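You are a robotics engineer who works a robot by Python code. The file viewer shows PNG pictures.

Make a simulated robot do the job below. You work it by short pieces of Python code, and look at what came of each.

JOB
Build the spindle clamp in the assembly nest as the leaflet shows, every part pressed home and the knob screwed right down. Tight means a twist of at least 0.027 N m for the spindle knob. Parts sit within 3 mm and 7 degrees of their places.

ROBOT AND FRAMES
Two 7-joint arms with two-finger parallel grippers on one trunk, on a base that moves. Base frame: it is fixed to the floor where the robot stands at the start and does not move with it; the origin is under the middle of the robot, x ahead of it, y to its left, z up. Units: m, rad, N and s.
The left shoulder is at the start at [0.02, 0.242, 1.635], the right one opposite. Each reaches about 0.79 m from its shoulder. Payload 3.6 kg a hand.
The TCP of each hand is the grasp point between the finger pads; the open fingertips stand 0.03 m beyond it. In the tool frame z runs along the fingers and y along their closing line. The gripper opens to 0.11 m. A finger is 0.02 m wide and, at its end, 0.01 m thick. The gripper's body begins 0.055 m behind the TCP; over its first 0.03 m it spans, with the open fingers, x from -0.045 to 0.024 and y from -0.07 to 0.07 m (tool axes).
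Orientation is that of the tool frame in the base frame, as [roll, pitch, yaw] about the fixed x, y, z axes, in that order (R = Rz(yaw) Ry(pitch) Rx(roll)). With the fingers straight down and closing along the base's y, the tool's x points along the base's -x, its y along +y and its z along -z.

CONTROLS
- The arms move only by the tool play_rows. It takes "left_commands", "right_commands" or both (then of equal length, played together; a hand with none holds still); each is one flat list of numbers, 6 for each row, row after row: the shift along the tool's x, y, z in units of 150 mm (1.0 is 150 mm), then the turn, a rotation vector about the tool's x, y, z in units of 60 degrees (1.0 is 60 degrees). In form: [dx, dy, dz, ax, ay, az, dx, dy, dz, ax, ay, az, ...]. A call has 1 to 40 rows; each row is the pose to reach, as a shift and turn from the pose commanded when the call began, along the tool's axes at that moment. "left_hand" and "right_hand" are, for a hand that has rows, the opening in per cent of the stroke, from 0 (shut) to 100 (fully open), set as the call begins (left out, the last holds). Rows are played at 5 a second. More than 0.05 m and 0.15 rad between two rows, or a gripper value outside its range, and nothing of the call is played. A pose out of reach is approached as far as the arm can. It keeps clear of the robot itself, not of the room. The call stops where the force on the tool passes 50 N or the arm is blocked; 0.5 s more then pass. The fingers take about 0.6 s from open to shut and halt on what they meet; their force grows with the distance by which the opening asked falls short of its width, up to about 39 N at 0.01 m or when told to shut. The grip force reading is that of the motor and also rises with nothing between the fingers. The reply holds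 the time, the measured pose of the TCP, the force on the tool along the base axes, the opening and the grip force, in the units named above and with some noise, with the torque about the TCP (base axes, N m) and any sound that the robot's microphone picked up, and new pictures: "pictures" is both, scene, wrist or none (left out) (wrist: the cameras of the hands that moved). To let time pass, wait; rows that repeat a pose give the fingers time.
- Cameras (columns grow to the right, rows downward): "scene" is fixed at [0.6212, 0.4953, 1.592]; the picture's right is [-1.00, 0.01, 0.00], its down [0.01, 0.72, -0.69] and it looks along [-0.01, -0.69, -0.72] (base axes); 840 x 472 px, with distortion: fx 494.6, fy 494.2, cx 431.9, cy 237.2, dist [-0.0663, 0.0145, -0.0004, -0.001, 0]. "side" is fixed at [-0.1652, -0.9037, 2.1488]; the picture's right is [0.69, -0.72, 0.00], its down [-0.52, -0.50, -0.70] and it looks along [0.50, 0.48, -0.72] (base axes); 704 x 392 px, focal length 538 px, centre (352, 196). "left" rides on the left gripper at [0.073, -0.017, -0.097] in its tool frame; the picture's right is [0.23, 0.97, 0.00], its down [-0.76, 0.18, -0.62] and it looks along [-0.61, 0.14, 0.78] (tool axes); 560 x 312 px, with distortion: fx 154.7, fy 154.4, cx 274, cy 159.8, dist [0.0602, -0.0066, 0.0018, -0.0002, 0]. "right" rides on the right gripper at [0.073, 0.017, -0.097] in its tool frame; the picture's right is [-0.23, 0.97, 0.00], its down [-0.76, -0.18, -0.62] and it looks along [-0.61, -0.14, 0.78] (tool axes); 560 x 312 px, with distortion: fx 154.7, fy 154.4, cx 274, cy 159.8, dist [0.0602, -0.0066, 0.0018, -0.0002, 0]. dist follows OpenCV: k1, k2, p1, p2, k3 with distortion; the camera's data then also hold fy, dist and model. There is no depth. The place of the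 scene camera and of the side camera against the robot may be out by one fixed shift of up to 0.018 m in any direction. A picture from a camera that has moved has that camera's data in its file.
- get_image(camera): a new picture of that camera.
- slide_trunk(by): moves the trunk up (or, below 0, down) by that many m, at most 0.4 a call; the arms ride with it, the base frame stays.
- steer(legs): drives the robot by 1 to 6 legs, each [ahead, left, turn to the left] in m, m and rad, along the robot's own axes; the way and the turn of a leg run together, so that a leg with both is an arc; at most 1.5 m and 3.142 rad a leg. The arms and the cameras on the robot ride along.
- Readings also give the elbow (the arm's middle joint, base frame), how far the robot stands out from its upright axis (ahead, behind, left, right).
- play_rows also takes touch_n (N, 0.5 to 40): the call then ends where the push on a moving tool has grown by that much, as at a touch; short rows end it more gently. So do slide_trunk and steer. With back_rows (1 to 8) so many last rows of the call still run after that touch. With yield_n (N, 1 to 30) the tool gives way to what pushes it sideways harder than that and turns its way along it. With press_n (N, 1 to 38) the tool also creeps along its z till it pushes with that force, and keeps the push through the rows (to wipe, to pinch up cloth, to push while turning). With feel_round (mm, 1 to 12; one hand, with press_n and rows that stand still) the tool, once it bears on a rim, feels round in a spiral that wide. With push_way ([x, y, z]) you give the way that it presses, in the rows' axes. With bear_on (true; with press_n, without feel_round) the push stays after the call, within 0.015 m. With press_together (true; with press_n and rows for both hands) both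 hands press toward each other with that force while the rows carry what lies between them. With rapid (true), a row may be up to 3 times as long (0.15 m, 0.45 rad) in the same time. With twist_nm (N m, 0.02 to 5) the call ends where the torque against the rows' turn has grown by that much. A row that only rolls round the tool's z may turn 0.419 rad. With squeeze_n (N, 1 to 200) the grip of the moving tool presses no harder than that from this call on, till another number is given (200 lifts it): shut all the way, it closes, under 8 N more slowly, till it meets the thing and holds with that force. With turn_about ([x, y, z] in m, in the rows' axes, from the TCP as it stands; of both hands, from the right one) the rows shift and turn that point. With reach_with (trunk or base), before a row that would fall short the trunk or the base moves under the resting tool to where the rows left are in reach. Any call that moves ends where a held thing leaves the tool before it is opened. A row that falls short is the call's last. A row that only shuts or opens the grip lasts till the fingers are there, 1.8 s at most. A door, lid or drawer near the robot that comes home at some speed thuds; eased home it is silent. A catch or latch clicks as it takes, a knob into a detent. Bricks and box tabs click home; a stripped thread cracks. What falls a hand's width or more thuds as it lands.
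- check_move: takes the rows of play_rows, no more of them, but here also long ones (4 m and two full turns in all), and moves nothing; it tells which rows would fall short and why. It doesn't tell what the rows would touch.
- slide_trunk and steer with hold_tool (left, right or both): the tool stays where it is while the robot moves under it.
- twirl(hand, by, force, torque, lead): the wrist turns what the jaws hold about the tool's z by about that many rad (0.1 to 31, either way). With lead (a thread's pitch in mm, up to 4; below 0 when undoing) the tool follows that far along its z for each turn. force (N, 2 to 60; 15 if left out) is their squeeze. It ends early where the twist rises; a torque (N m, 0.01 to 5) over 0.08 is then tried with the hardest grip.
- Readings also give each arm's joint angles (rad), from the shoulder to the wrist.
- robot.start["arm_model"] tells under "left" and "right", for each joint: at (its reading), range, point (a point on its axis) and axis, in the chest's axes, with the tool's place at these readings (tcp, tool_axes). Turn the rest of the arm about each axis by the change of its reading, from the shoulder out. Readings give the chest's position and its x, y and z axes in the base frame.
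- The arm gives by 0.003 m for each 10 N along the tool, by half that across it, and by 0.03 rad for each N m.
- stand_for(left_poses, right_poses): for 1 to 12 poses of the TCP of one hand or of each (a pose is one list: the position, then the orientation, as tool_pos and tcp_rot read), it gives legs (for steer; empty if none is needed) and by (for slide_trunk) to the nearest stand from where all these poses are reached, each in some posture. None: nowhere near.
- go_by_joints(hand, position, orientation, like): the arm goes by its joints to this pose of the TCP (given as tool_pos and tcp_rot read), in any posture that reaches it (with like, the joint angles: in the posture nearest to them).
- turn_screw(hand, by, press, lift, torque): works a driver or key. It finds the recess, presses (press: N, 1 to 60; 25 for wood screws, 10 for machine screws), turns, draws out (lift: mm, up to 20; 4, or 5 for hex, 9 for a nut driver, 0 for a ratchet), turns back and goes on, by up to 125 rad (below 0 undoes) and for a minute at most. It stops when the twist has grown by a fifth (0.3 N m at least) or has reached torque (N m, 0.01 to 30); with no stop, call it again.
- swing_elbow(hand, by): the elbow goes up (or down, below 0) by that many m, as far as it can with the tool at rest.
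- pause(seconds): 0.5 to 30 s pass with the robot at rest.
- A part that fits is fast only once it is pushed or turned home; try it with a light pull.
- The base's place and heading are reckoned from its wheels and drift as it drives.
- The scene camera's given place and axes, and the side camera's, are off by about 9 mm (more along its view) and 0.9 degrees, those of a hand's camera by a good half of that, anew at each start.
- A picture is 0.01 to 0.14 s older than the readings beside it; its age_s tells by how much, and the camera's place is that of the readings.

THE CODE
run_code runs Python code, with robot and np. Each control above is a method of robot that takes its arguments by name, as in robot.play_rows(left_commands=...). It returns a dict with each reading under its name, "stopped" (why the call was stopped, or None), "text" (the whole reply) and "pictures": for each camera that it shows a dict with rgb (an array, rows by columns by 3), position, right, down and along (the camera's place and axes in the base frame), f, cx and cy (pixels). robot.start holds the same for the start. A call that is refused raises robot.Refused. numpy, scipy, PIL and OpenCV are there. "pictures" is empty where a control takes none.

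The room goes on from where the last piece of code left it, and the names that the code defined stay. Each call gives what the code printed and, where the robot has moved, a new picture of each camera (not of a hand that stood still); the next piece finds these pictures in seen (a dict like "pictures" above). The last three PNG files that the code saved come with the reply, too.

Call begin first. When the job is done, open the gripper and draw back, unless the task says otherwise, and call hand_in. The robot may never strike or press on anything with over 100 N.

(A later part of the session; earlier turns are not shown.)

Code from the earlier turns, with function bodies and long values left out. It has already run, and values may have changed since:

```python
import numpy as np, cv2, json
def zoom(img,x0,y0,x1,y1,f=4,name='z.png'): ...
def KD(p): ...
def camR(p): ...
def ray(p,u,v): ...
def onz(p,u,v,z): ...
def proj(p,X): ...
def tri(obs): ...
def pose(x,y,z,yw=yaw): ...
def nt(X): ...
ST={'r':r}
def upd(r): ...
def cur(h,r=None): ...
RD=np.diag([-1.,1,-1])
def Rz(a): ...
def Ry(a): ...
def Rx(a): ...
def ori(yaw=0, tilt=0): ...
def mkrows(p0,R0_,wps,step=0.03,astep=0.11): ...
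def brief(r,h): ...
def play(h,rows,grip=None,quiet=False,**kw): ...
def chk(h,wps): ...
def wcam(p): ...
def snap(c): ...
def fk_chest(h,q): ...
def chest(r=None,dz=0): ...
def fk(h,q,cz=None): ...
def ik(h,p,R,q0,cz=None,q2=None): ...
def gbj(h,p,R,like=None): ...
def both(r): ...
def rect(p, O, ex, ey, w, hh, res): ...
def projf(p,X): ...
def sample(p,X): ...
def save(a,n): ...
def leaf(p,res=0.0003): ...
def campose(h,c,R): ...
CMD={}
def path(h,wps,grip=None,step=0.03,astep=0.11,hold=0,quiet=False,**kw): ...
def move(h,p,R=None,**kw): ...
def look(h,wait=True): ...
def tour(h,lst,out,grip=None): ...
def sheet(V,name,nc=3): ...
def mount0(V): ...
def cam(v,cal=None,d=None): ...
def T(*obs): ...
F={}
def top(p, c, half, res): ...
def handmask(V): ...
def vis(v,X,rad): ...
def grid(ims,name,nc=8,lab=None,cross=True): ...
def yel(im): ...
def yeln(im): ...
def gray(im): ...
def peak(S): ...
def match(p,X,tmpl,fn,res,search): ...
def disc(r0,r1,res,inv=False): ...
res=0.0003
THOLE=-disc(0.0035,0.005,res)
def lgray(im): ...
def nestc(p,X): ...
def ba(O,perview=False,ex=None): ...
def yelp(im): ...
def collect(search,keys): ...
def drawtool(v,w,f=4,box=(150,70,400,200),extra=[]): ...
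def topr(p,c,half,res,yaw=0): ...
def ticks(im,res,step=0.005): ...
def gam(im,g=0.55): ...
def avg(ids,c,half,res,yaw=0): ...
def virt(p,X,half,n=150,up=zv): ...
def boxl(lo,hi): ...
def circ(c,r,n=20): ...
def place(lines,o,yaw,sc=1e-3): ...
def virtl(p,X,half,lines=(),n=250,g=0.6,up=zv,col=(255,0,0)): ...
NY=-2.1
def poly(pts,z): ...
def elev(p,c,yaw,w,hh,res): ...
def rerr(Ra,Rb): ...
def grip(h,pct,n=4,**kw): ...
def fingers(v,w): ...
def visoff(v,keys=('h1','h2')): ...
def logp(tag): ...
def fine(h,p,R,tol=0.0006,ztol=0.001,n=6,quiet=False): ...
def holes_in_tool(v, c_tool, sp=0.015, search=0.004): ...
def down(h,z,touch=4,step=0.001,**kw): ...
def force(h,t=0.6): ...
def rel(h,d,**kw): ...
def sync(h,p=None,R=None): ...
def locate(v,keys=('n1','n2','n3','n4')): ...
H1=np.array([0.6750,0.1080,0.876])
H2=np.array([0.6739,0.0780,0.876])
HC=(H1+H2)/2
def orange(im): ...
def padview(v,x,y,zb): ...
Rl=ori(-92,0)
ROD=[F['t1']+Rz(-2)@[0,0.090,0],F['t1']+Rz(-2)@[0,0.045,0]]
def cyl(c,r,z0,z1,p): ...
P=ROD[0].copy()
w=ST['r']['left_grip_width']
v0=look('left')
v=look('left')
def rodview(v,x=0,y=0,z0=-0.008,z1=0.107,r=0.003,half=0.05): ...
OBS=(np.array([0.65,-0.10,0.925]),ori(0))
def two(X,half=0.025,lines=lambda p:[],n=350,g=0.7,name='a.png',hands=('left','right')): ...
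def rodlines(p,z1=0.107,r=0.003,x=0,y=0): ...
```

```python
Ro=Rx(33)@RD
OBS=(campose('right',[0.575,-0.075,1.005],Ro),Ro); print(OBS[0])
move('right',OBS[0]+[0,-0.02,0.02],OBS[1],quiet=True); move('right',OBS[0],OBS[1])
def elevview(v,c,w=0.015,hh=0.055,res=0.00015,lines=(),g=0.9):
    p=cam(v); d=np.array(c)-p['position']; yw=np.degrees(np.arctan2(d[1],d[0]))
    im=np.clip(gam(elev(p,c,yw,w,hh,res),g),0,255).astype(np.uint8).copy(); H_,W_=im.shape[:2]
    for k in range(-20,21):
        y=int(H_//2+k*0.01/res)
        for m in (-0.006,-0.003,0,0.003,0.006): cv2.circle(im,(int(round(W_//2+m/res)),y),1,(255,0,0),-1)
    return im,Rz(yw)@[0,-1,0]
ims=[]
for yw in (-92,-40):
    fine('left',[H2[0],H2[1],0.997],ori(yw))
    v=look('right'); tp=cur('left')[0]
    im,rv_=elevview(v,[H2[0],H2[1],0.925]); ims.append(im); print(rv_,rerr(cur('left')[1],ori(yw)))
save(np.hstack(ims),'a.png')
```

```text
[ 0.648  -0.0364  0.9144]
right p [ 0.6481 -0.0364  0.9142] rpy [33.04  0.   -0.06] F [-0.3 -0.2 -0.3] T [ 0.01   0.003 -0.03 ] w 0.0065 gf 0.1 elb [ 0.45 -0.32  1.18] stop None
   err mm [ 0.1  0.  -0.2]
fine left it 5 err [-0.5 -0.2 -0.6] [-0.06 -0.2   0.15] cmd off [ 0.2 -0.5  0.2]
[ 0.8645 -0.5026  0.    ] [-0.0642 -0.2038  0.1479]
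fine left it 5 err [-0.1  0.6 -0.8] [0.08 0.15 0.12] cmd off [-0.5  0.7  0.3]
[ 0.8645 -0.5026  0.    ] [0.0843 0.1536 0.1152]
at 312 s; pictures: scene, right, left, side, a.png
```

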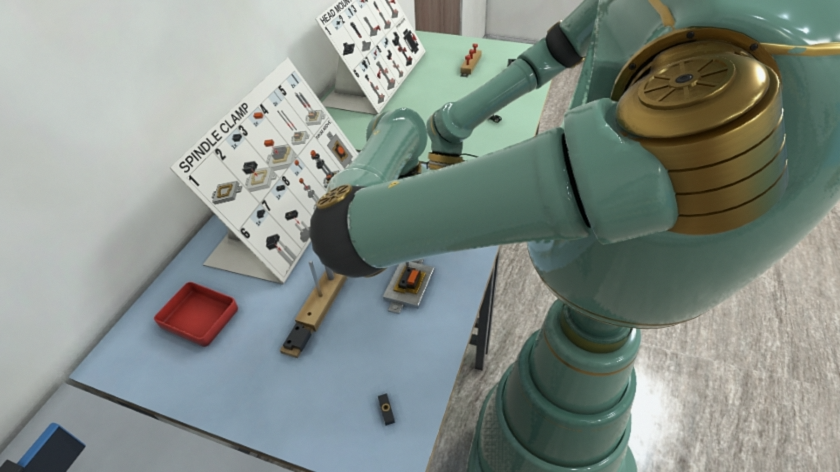

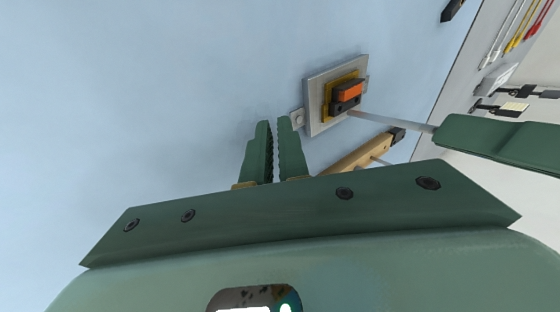

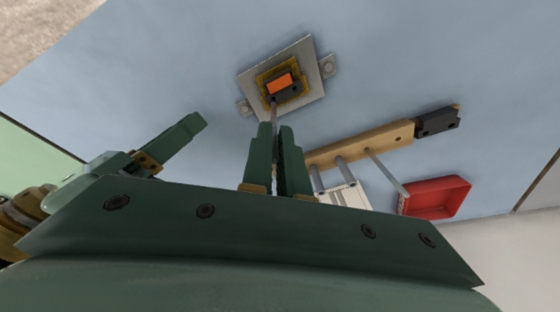

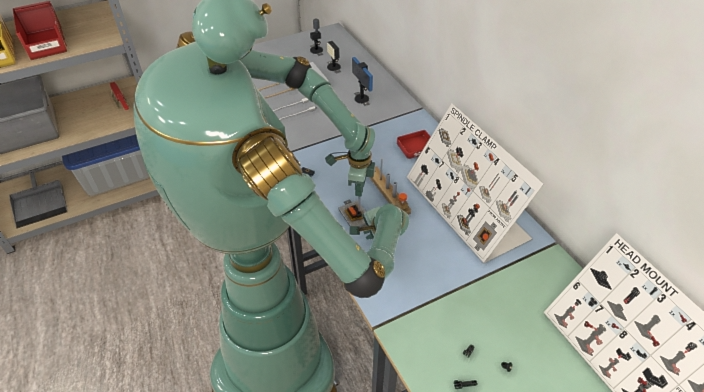

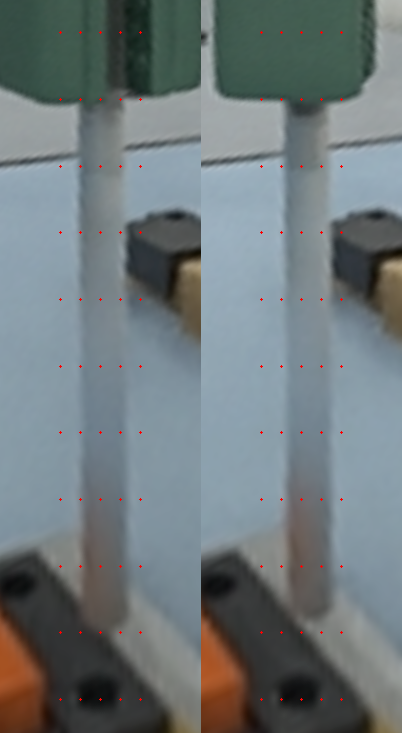

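```python
move('left',[H2[0],H2[1],0.997],Rl,quiet=True)
Pr=np.array([H2[0]-0.0001,H2[1]+0.0018,0.9885])
fine('left',Pr,Rl)
vs=two(H2+[0,0,0.004],0.02,lambda p:rodlines(p,0.1085,x=-0.0017))
```

```text
fine left it 1 err [ 0.2 -0.3  0.5] [ 0.24  0.2  -0.02] cmd off [0.3 0.6 0.9]
at 316 s; pictures: scene, left, side, a.png
```

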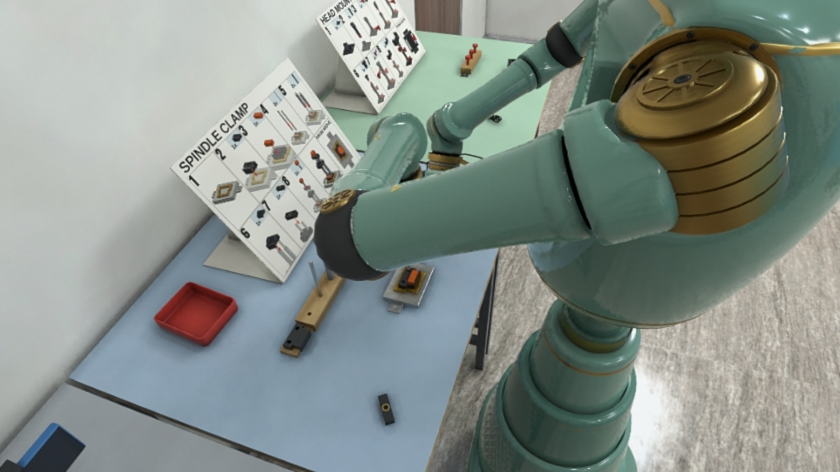

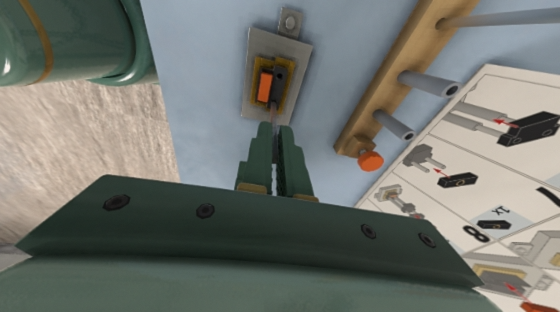

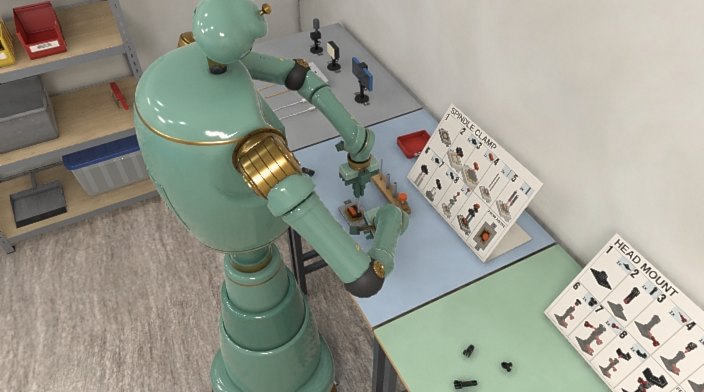

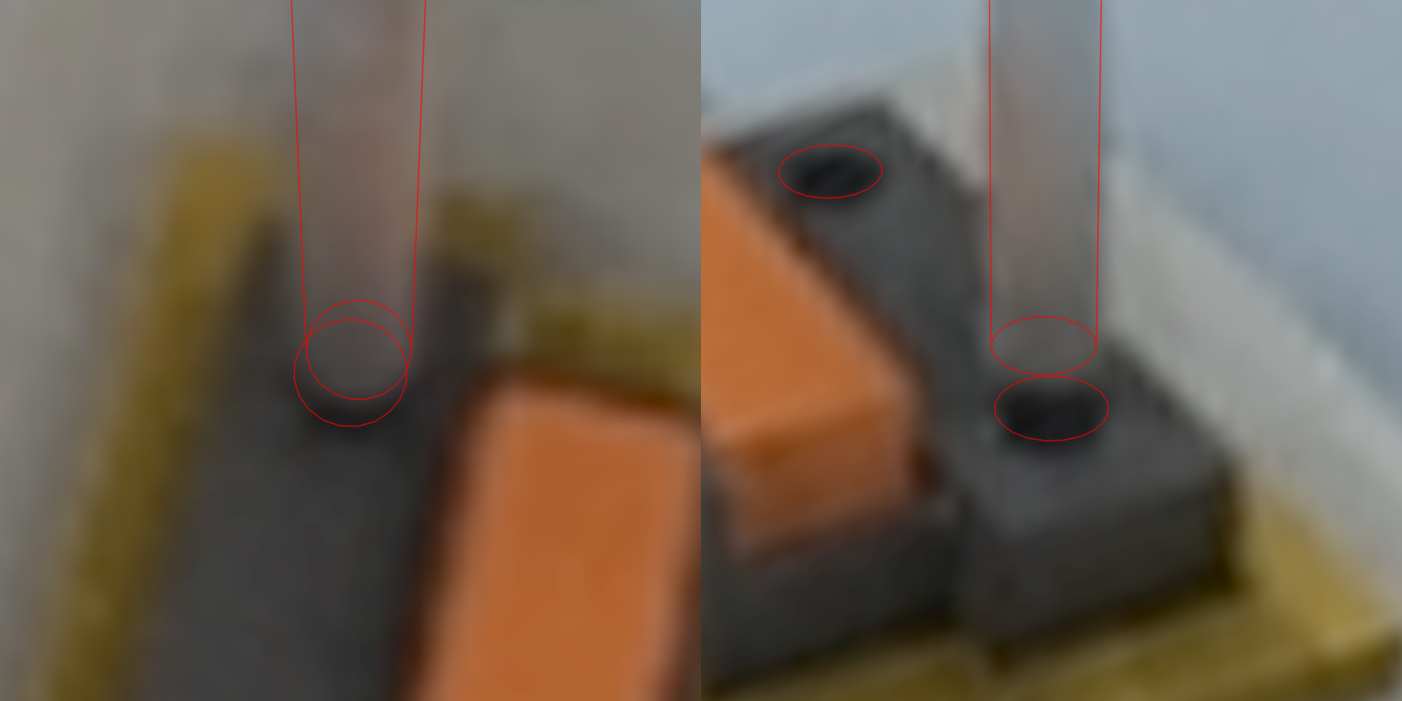

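```python
r=down('left',0.968,3); force('left'); print('tip z',cur('left')[0][2]-0.1085)
vs=two(H2+[0,0,0.004],0.02)
```

```text
left p [0.6735 0.0796 0.9732] rpy [ -0.03   0.06 -92.02] F [-1.   0.8  2.3] T [0.132 0.081 0.01 ] w 0.0056 gf 38.9 elb [0.61 0.35 1.25] stop stopped in row 19 (left hand): the force on the tool changed by as much as was asked; the commanded pose now lies on the row's line, as far along as the tool got
    ['heard: snap', "stopped in row 19 (left hand): the force on the tool changed by as much as was asked; the commanded pose now lies on the row's line, as far along as the tool got"]
F [-1.    0.33  1.68] T [0.072 0.074 0.01 ] p [0.6735 0.0796 0.9732]
tip z 0.8646999999999999
at 322 s; pictures: scene, left, side, a.png
```

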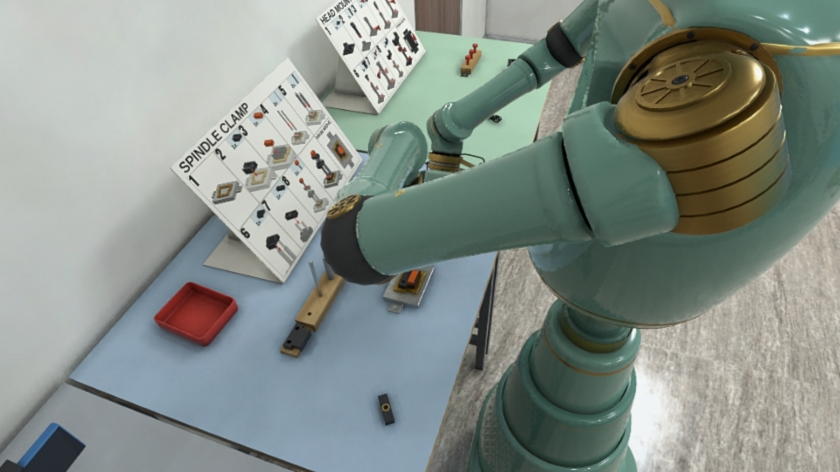

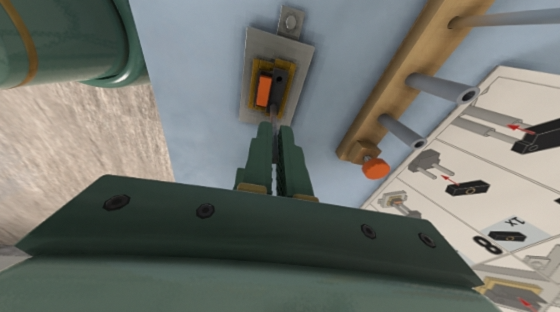

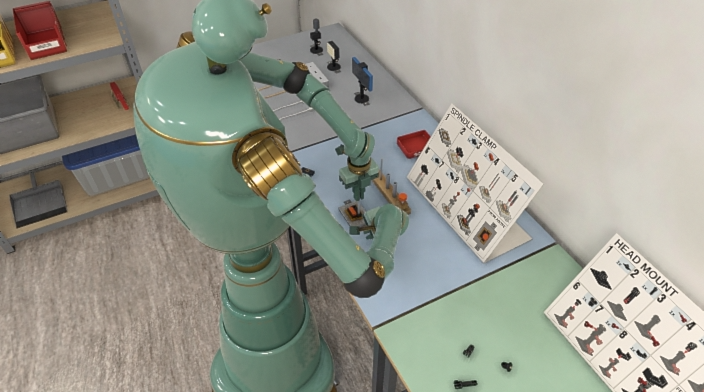

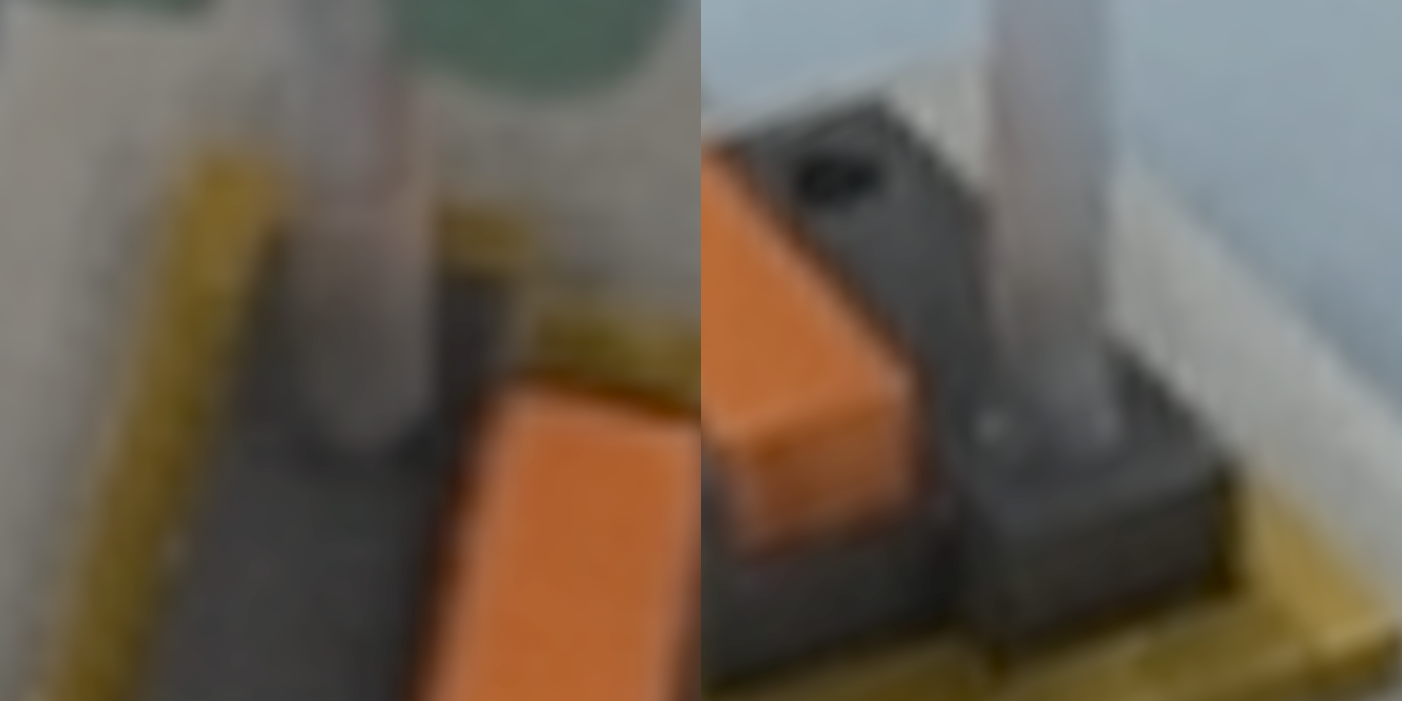

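```python
r=move('left',CMD['left'][0],hold=8,press_n=12); force('left')
rel('left',[0,0,0.0035],hold=1,quiet=True); force('left')
grip('left',25,n=3,quiet=True)
r=rel('left',[0,0,0.07],step=0.01,touch_n=6)
v=look('right'); im,_=elevview(v,[H2[0],H2[1],0.93],hh=0.06); save(im,'a.png')
sync('left',[0.70,0.12,1.05],Rl)
P=ROD[1].copy(); P[2]=1.03
move('left',P,Rl,quiet=True)
P[2]=0.962
fine('left',P,Rl)
v=look('left'); w=ST['r']['left_grip_width']
save(virtl(cam(v),ROD[1]-[0,0,0.03],0.05,cyl(ROD[1],0.003,0.872,0.969,cam(v))+fingers(v,w),n=400,g=0.9),'b.png')
```

```text
left p [0.6736 0.0791 0.9732] rpy [ -0.15   0.34 -91.97] F [-1.4  2.8 10.7] T [ 0.207  0.146 -0.01 ] w 0.0056 gf 39.6 elb [0.61 0.35 1.25] stop None
F [-1.94  2.26 11.36] T [ 0.213  0.126 -0.04 ] p [0.6735 0.0791 0.9731]
F [-0.92  0.77  3.41] T [0.139 0.094 0.   ] p [0.6735 0.0793 0.9731]
left p [0.6748 0.0796 1.0406] rpy [ -0.15   0.23 -91.97] F [ 0.6 -0.   0.1] T [-0.016 -0.015  0.02 ] w 0.0276 gf 0.1 elb [0.63 0.36 1.29] stop None
   err mm [ 1.2  0.5 -6.1]
fine left it 5 err [ 0.8 -0.6  0.1] [ 0.29  0.08 -0.02] cmd off [-0.4  0.3 -0.1]
at 338 s; pictures: scene, left, side, a.png, b.png
```

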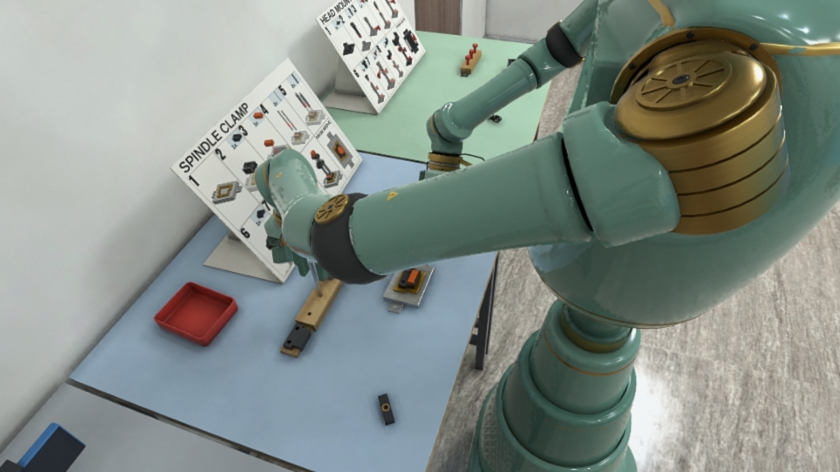

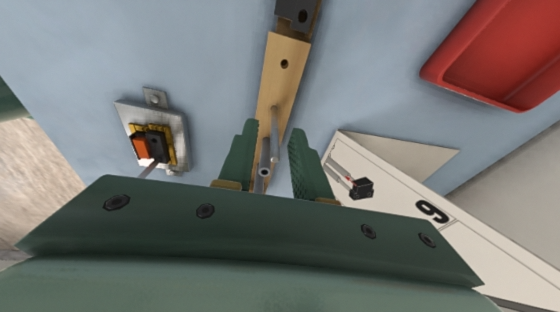

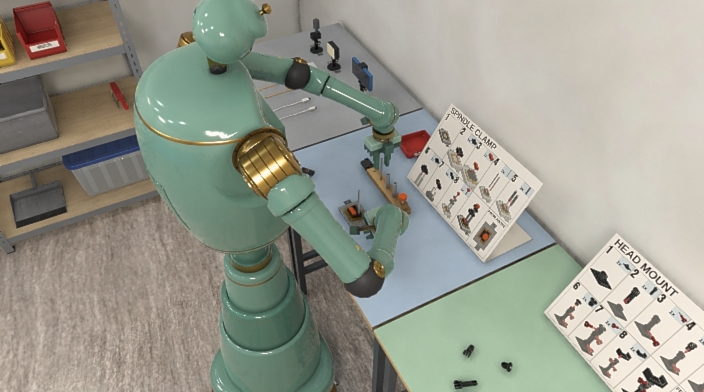

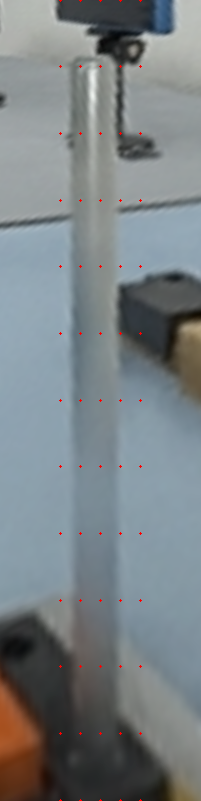

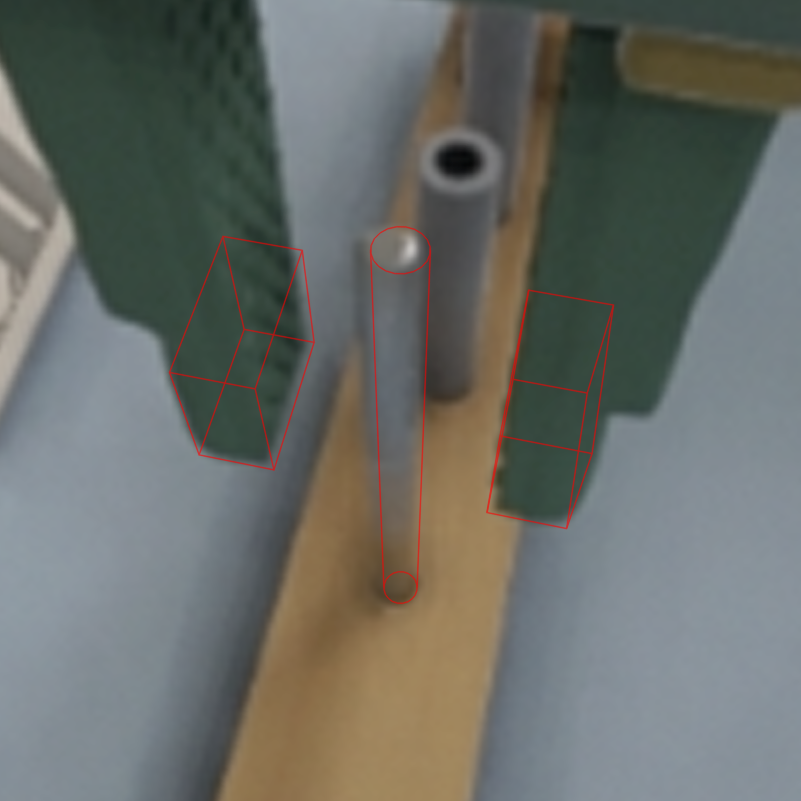

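```python
r=grip('left',0,n=5); force('left'); zg=cur('left')[0][2]
r=rel('left',[0,0,0.04],step=0.003,touch_n=12)
LT=zg-0.8524; print('tip',LT)
path('left',[(np.array([0.80,0.185,1.02]),Rl),(np.array([0.70,0.17,1.02]),Rl),(np.array([H1[0],H1[1]+0.01,1.015]),Rl)],quiet=True)
Pr=np.array([H1[0],H1[1]+0.0008,0.876+LT+0.005])
fine('left',Pr,Rl)
vs=two(H1+[0,0,0.004],0.02,lambda p:rodlines(p,LT))
im,_=elevview(vs[1],[H1[0],H1[1],0.93],w=0.03,hh=0.06); save(im,'b.png')
```

```text
left p [0.8179 0.1781 0.9623] rpy [  0.03   0.29 -92.02] F [ 1.8 -0.9  0.3] T [-0.003 -0.095  0.   ] w 0.0057 gf 39.3 elb [0.62 0.36 1.25] stop None
   err mm [ 0.9 -0.4  0.4]
F [ 0.76 -0.38  0.19] T [-0.001 -0.136 -0.01 ] p [0.8179 0.1781 0.9623]
left p [0.8172 0.1788 1.0028] rpy [ -0.09   0.29 -92.02] F [ 0.3  0.2 -0.3] T [ 0.007  0.012 -0.02 ] w 0.0056 gf 39.0 elb [0.62 0.38 1.27] stop None
   err mm [0.2 0.3 0.9]
tip 0.1099
fine left it 5 err [0.9 0.3 1.6] [ 0.29  0.08 -0.02] cmd off [-0.4  0.5  0.4]
at 350 s; pictures: scene, left, side, a.png, b.png
```

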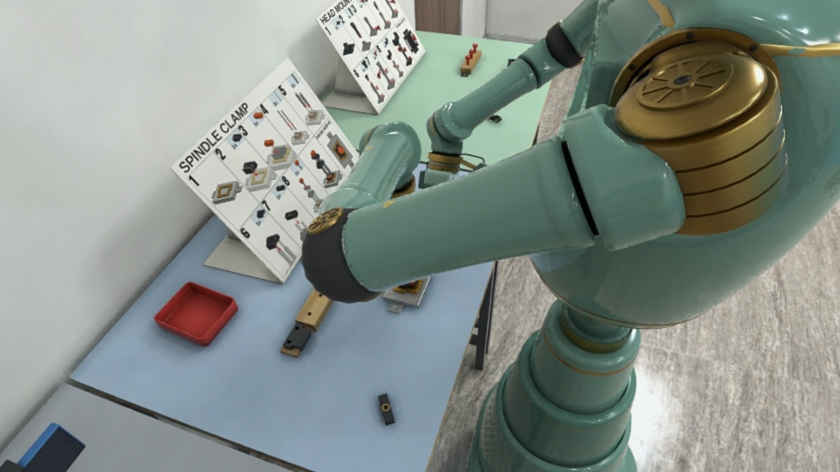

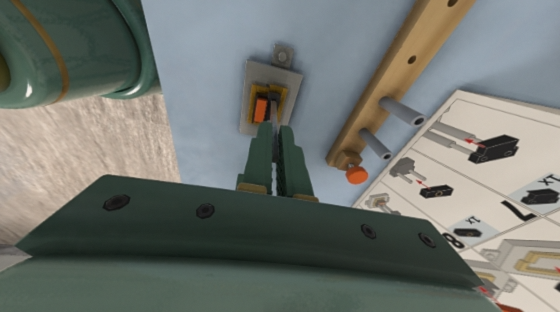

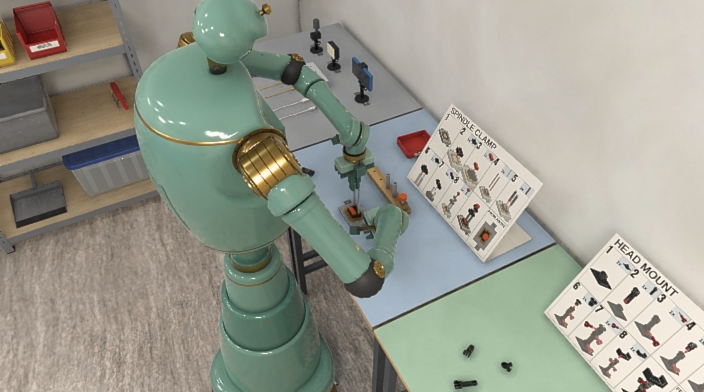

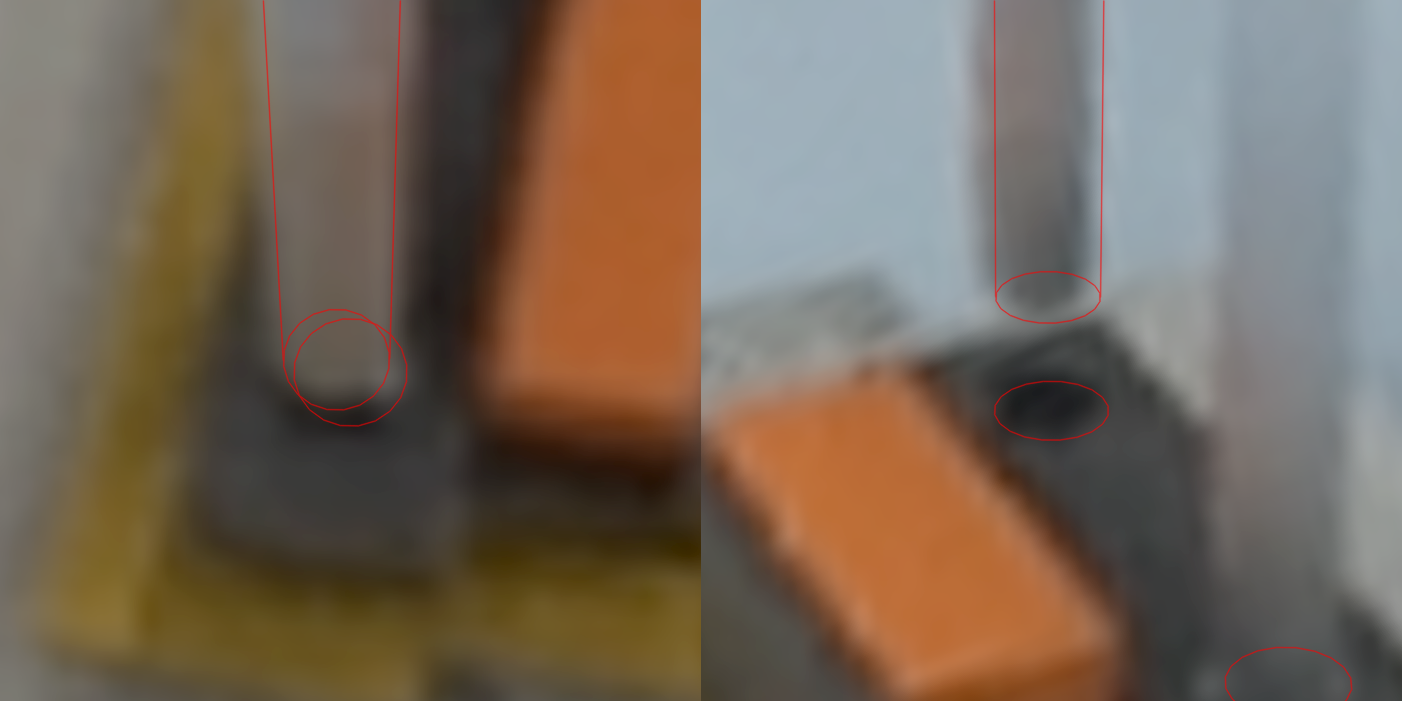

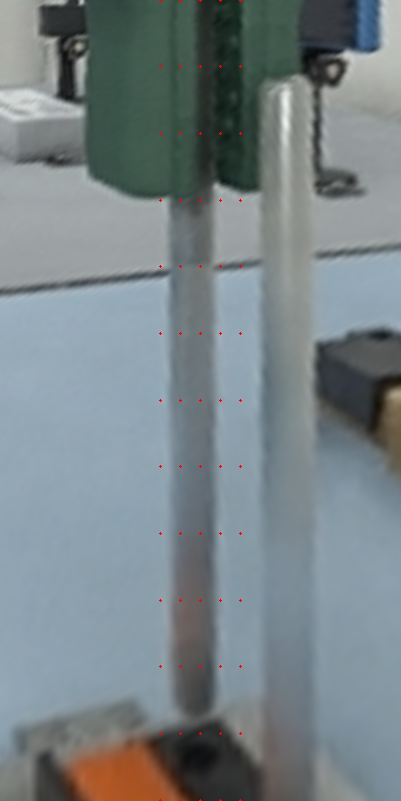

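```python
Pr=Pr+[0.0005,-0.0009,-0.001]
fine('left',Pr,Rl)
vs=two(H1+[0,0,0.004],0.02,lambda p:rodlines(p,LT))
r=down('left',0.876+LT-0.016,3); force('left'); print('tip z',cur('left')[0][2]-LT)
vs=two(H1+[0,0,0.004],0.02,name='b.png')
```

```text
fine left it 5 err [-1.  -1.4  0.7] [ 0.29  0.2  -0.02] cmd off [-0.4  0.2 -0.7]
left p [0.6752 0.1091 0.9733] rpy [ -0.03   0.06 -92.02] F [-0.2  0.   1.4] T [ 0.1    0.051 -0.01 ] w 0.0056 gf 39.2 elb [0.61 0.38 1.25] stop stopped in row 19 (left hand): the force on the tool changed by as much as was asked; the commanded pose now lies on the row's line, as far along as the tool got
    ['heard: snap', "stopped in row 19 (left hand): the force on the tool changed by as much as was asked; the commanded pose now lies on the row's line, as far along as the tool got"]
F [-0.94  0.35  1.43] T [0.131 0.05  0.02 ] p [0.6753 0.1092 0.9733]
tip z 0.8634000000000001
at 361 s; pictures: scene, left, side, a.png, b.png
```

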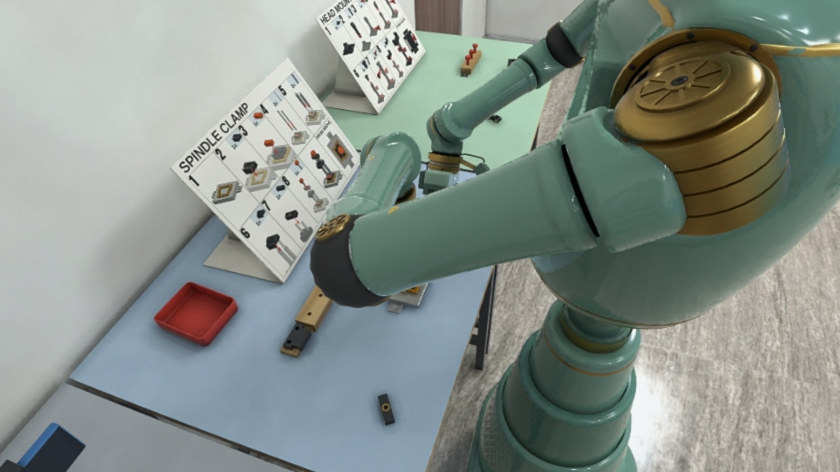

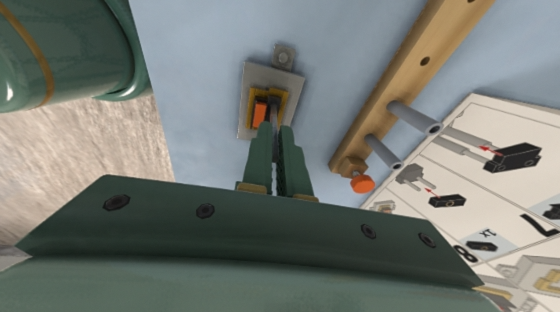

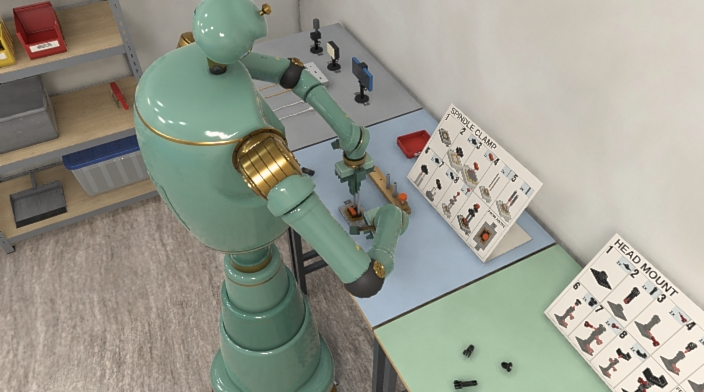

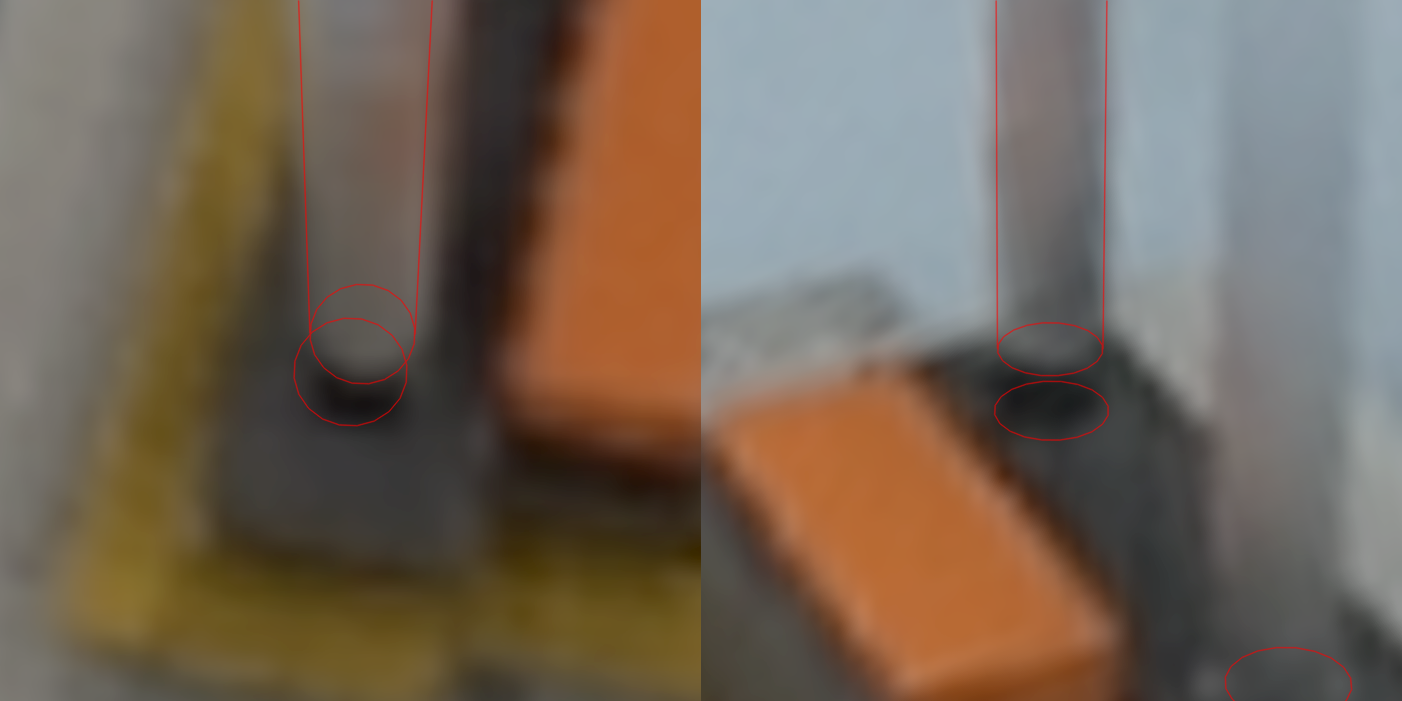

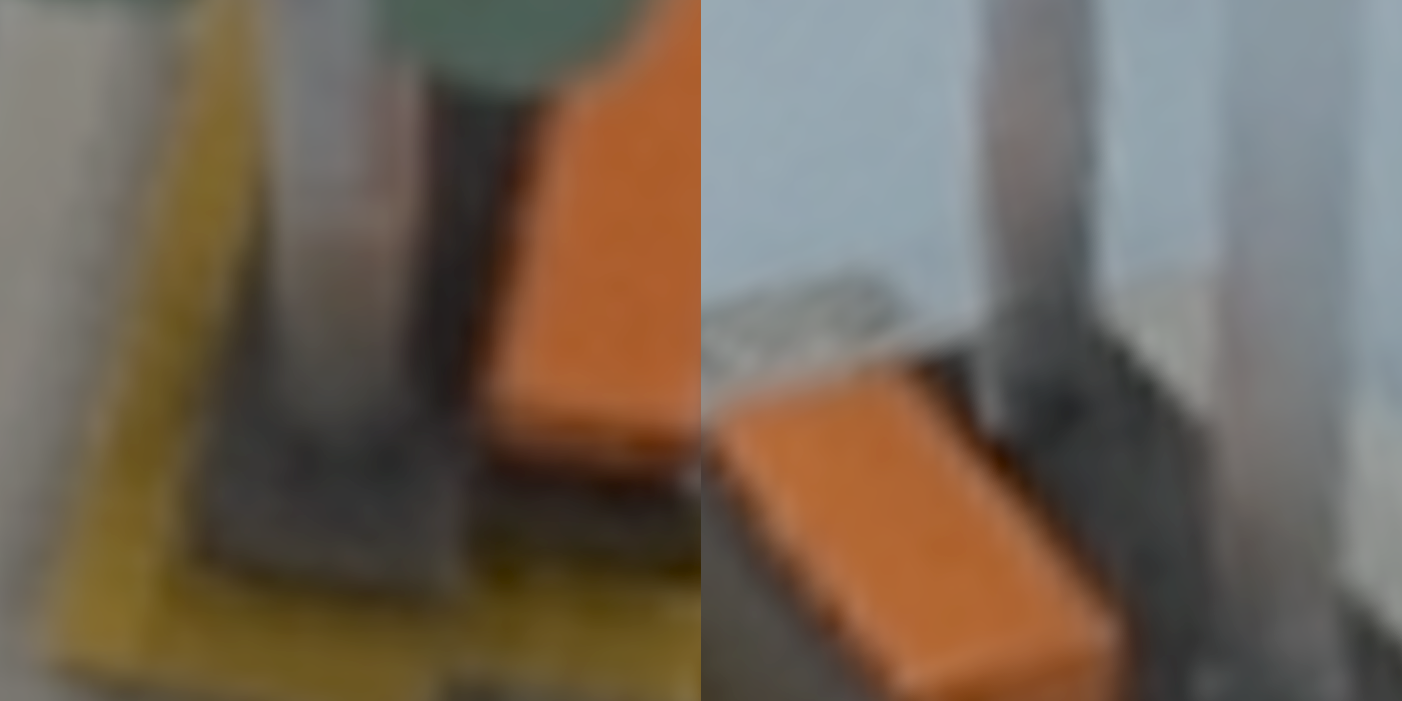

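```python
r=move('left',CMD['left'][0],hold=8,press_n=12); force('left')
rel('left',[0,0,0.0042],hold=1,quiet=True); force('left')
grip('left',25,n=3,quiet=True)
r=rel('left',[0,0,0.07],step=0.01,touch_n=6)
vR=look('right'); im,_=elevview(vR,[HC[0],HC[1],0.93],w=0.03,hh=0.06); save(im,'b.png')
move('right',OBS[0]+[0,-0.08,0.03],OBS[1],quiet=True)
sync('left',[0.675,0.11,1.05],Rl)
VT=[]
tour('left',[([0.70,0.11,1.03],0,0),([0.68,0.093,1.03],-45,0),([0.675,0.085,1.03],-92,0),([0.66,0.11,1.03],-140,0)],VT,grip=80)
RT1=np.array([H1[0],H1[1],0.981]);RT2=np.array([H2[0],H2[1],0.981])
grid([ticks(topr(cam(v),(RT1+RT2)/2,0.025,0.0001,NY),0.0001) for v in VT],'a.png',2,None,False)
```

```text
left p [0.6754 0.109  0.9733] rpy [ -0.03   0.17 -92.02] F [-1.4  1.5 11.3] T [0.209 0.104 0.   ] w 0.0057 gf 39.1 elb [0.61 0.38 1.25] stop None
F [-1.43  1.4  11.48] T [0.208 0.073 0.   ] p [0.6754 0.109  0.9733]
F [-0.93  0.34  3.54] T [0.153 0.046 0.01 ] p [0.6752 0.109  0.9733]
left p [0.6754 0.1081 1.0416] rpy [ -0.03   0.06 -92.02] F [0.2 0.6 0.4] T [-0.022  0.004 -0.03 ] w 0.0278 gf 0.1 elb [0.63 0.39 1.29] stop None
   err mm [ 0.  -0.8 -5.9]
at 383 s; pictures: scene, right, left, side, b.png, a.png
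```

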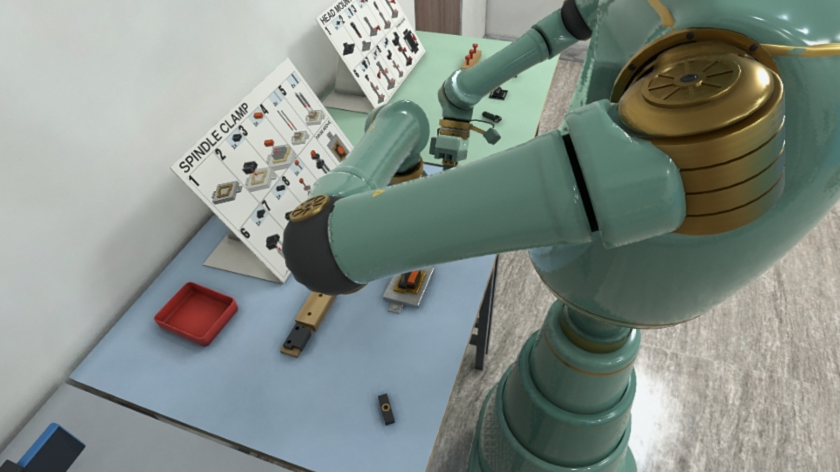

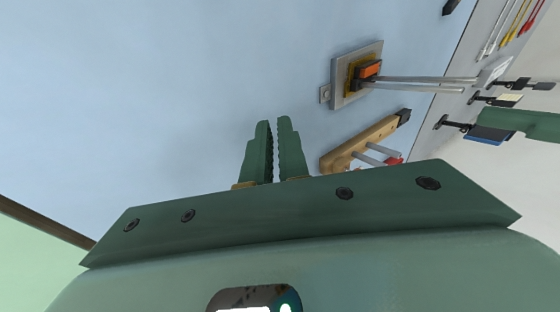

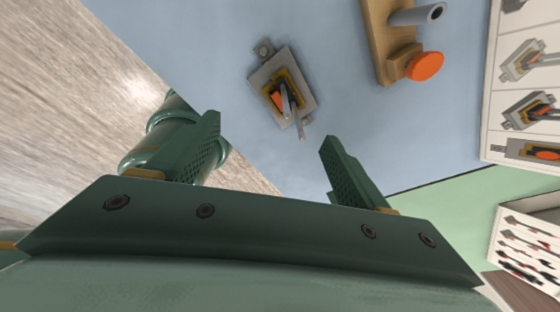

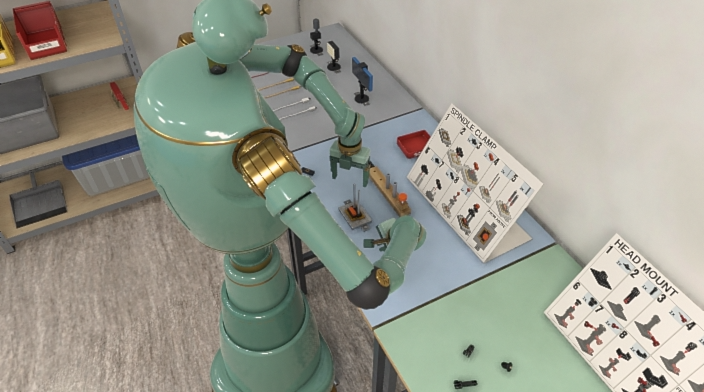

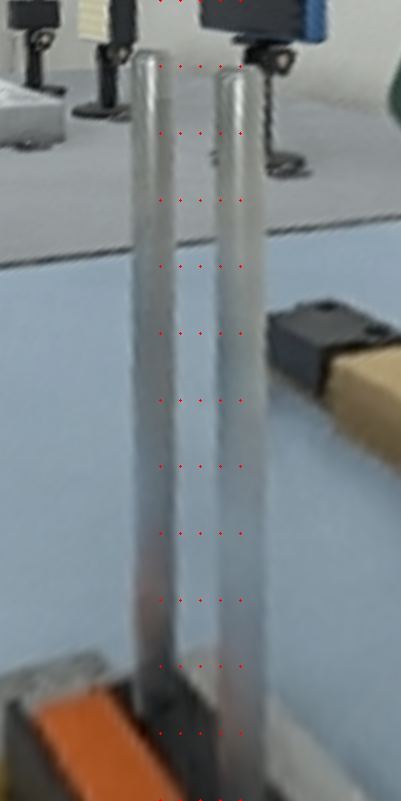

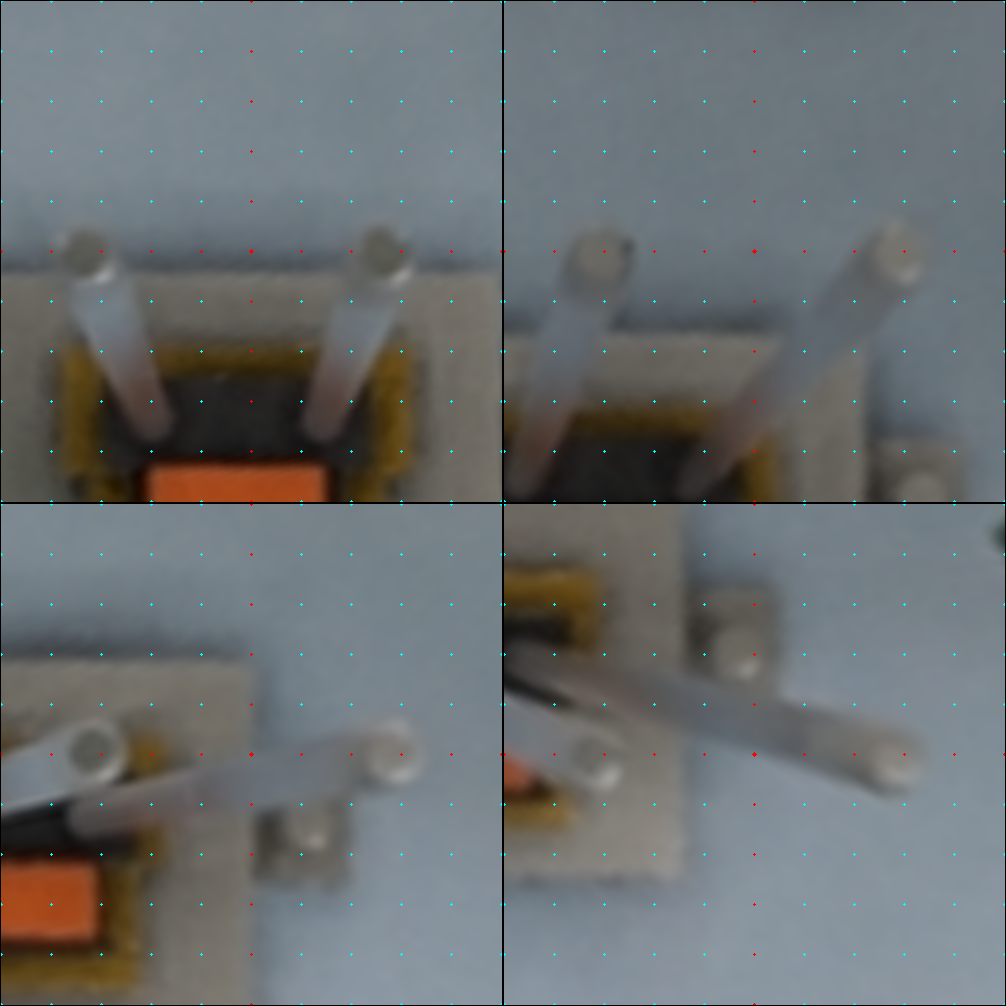

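```python
RT1=np.array([0.6749,0.1090,0.981]);RT2=np.array([0.6738,0.0790,0.981]); RC=(RT1+RT2)/2
def pregrasp_tube(k):
    X=F[k]; P=X.copy(); P[2]=1.03
    move('left',P,Rl,grip=30,quiet=True)
    P[2]=0.939
    fine('left',P,Rl)
    v=look('left'); w=ST['r']['left_grip_width']; p=cam(v)
    Y,sc_=match(p,X,THOLE,lgray,res,0.004); tp,tR=v['tool']; print('tube top in tool mm',tR.T@(Y-tp)*1e3,sc_)
    save(virtl(p,X-[0,0,0.02],0.045,cyl(X,0.006,0.872,0.934,p)+fingers(v,w),n=400,g=0.9),'a.png')
pregrasp_tube('t1')
```

```text
fine left it 3 err [ 0.2 -0.4  0.5] [0.07 0.26 0.09] cmd off [-0.1 -0.5 -0.4]
tube top in tool mm [0.5055 0.3574 5.4715] 0.9857565
at 389 s; pictures: scene, left, side, a.png
```

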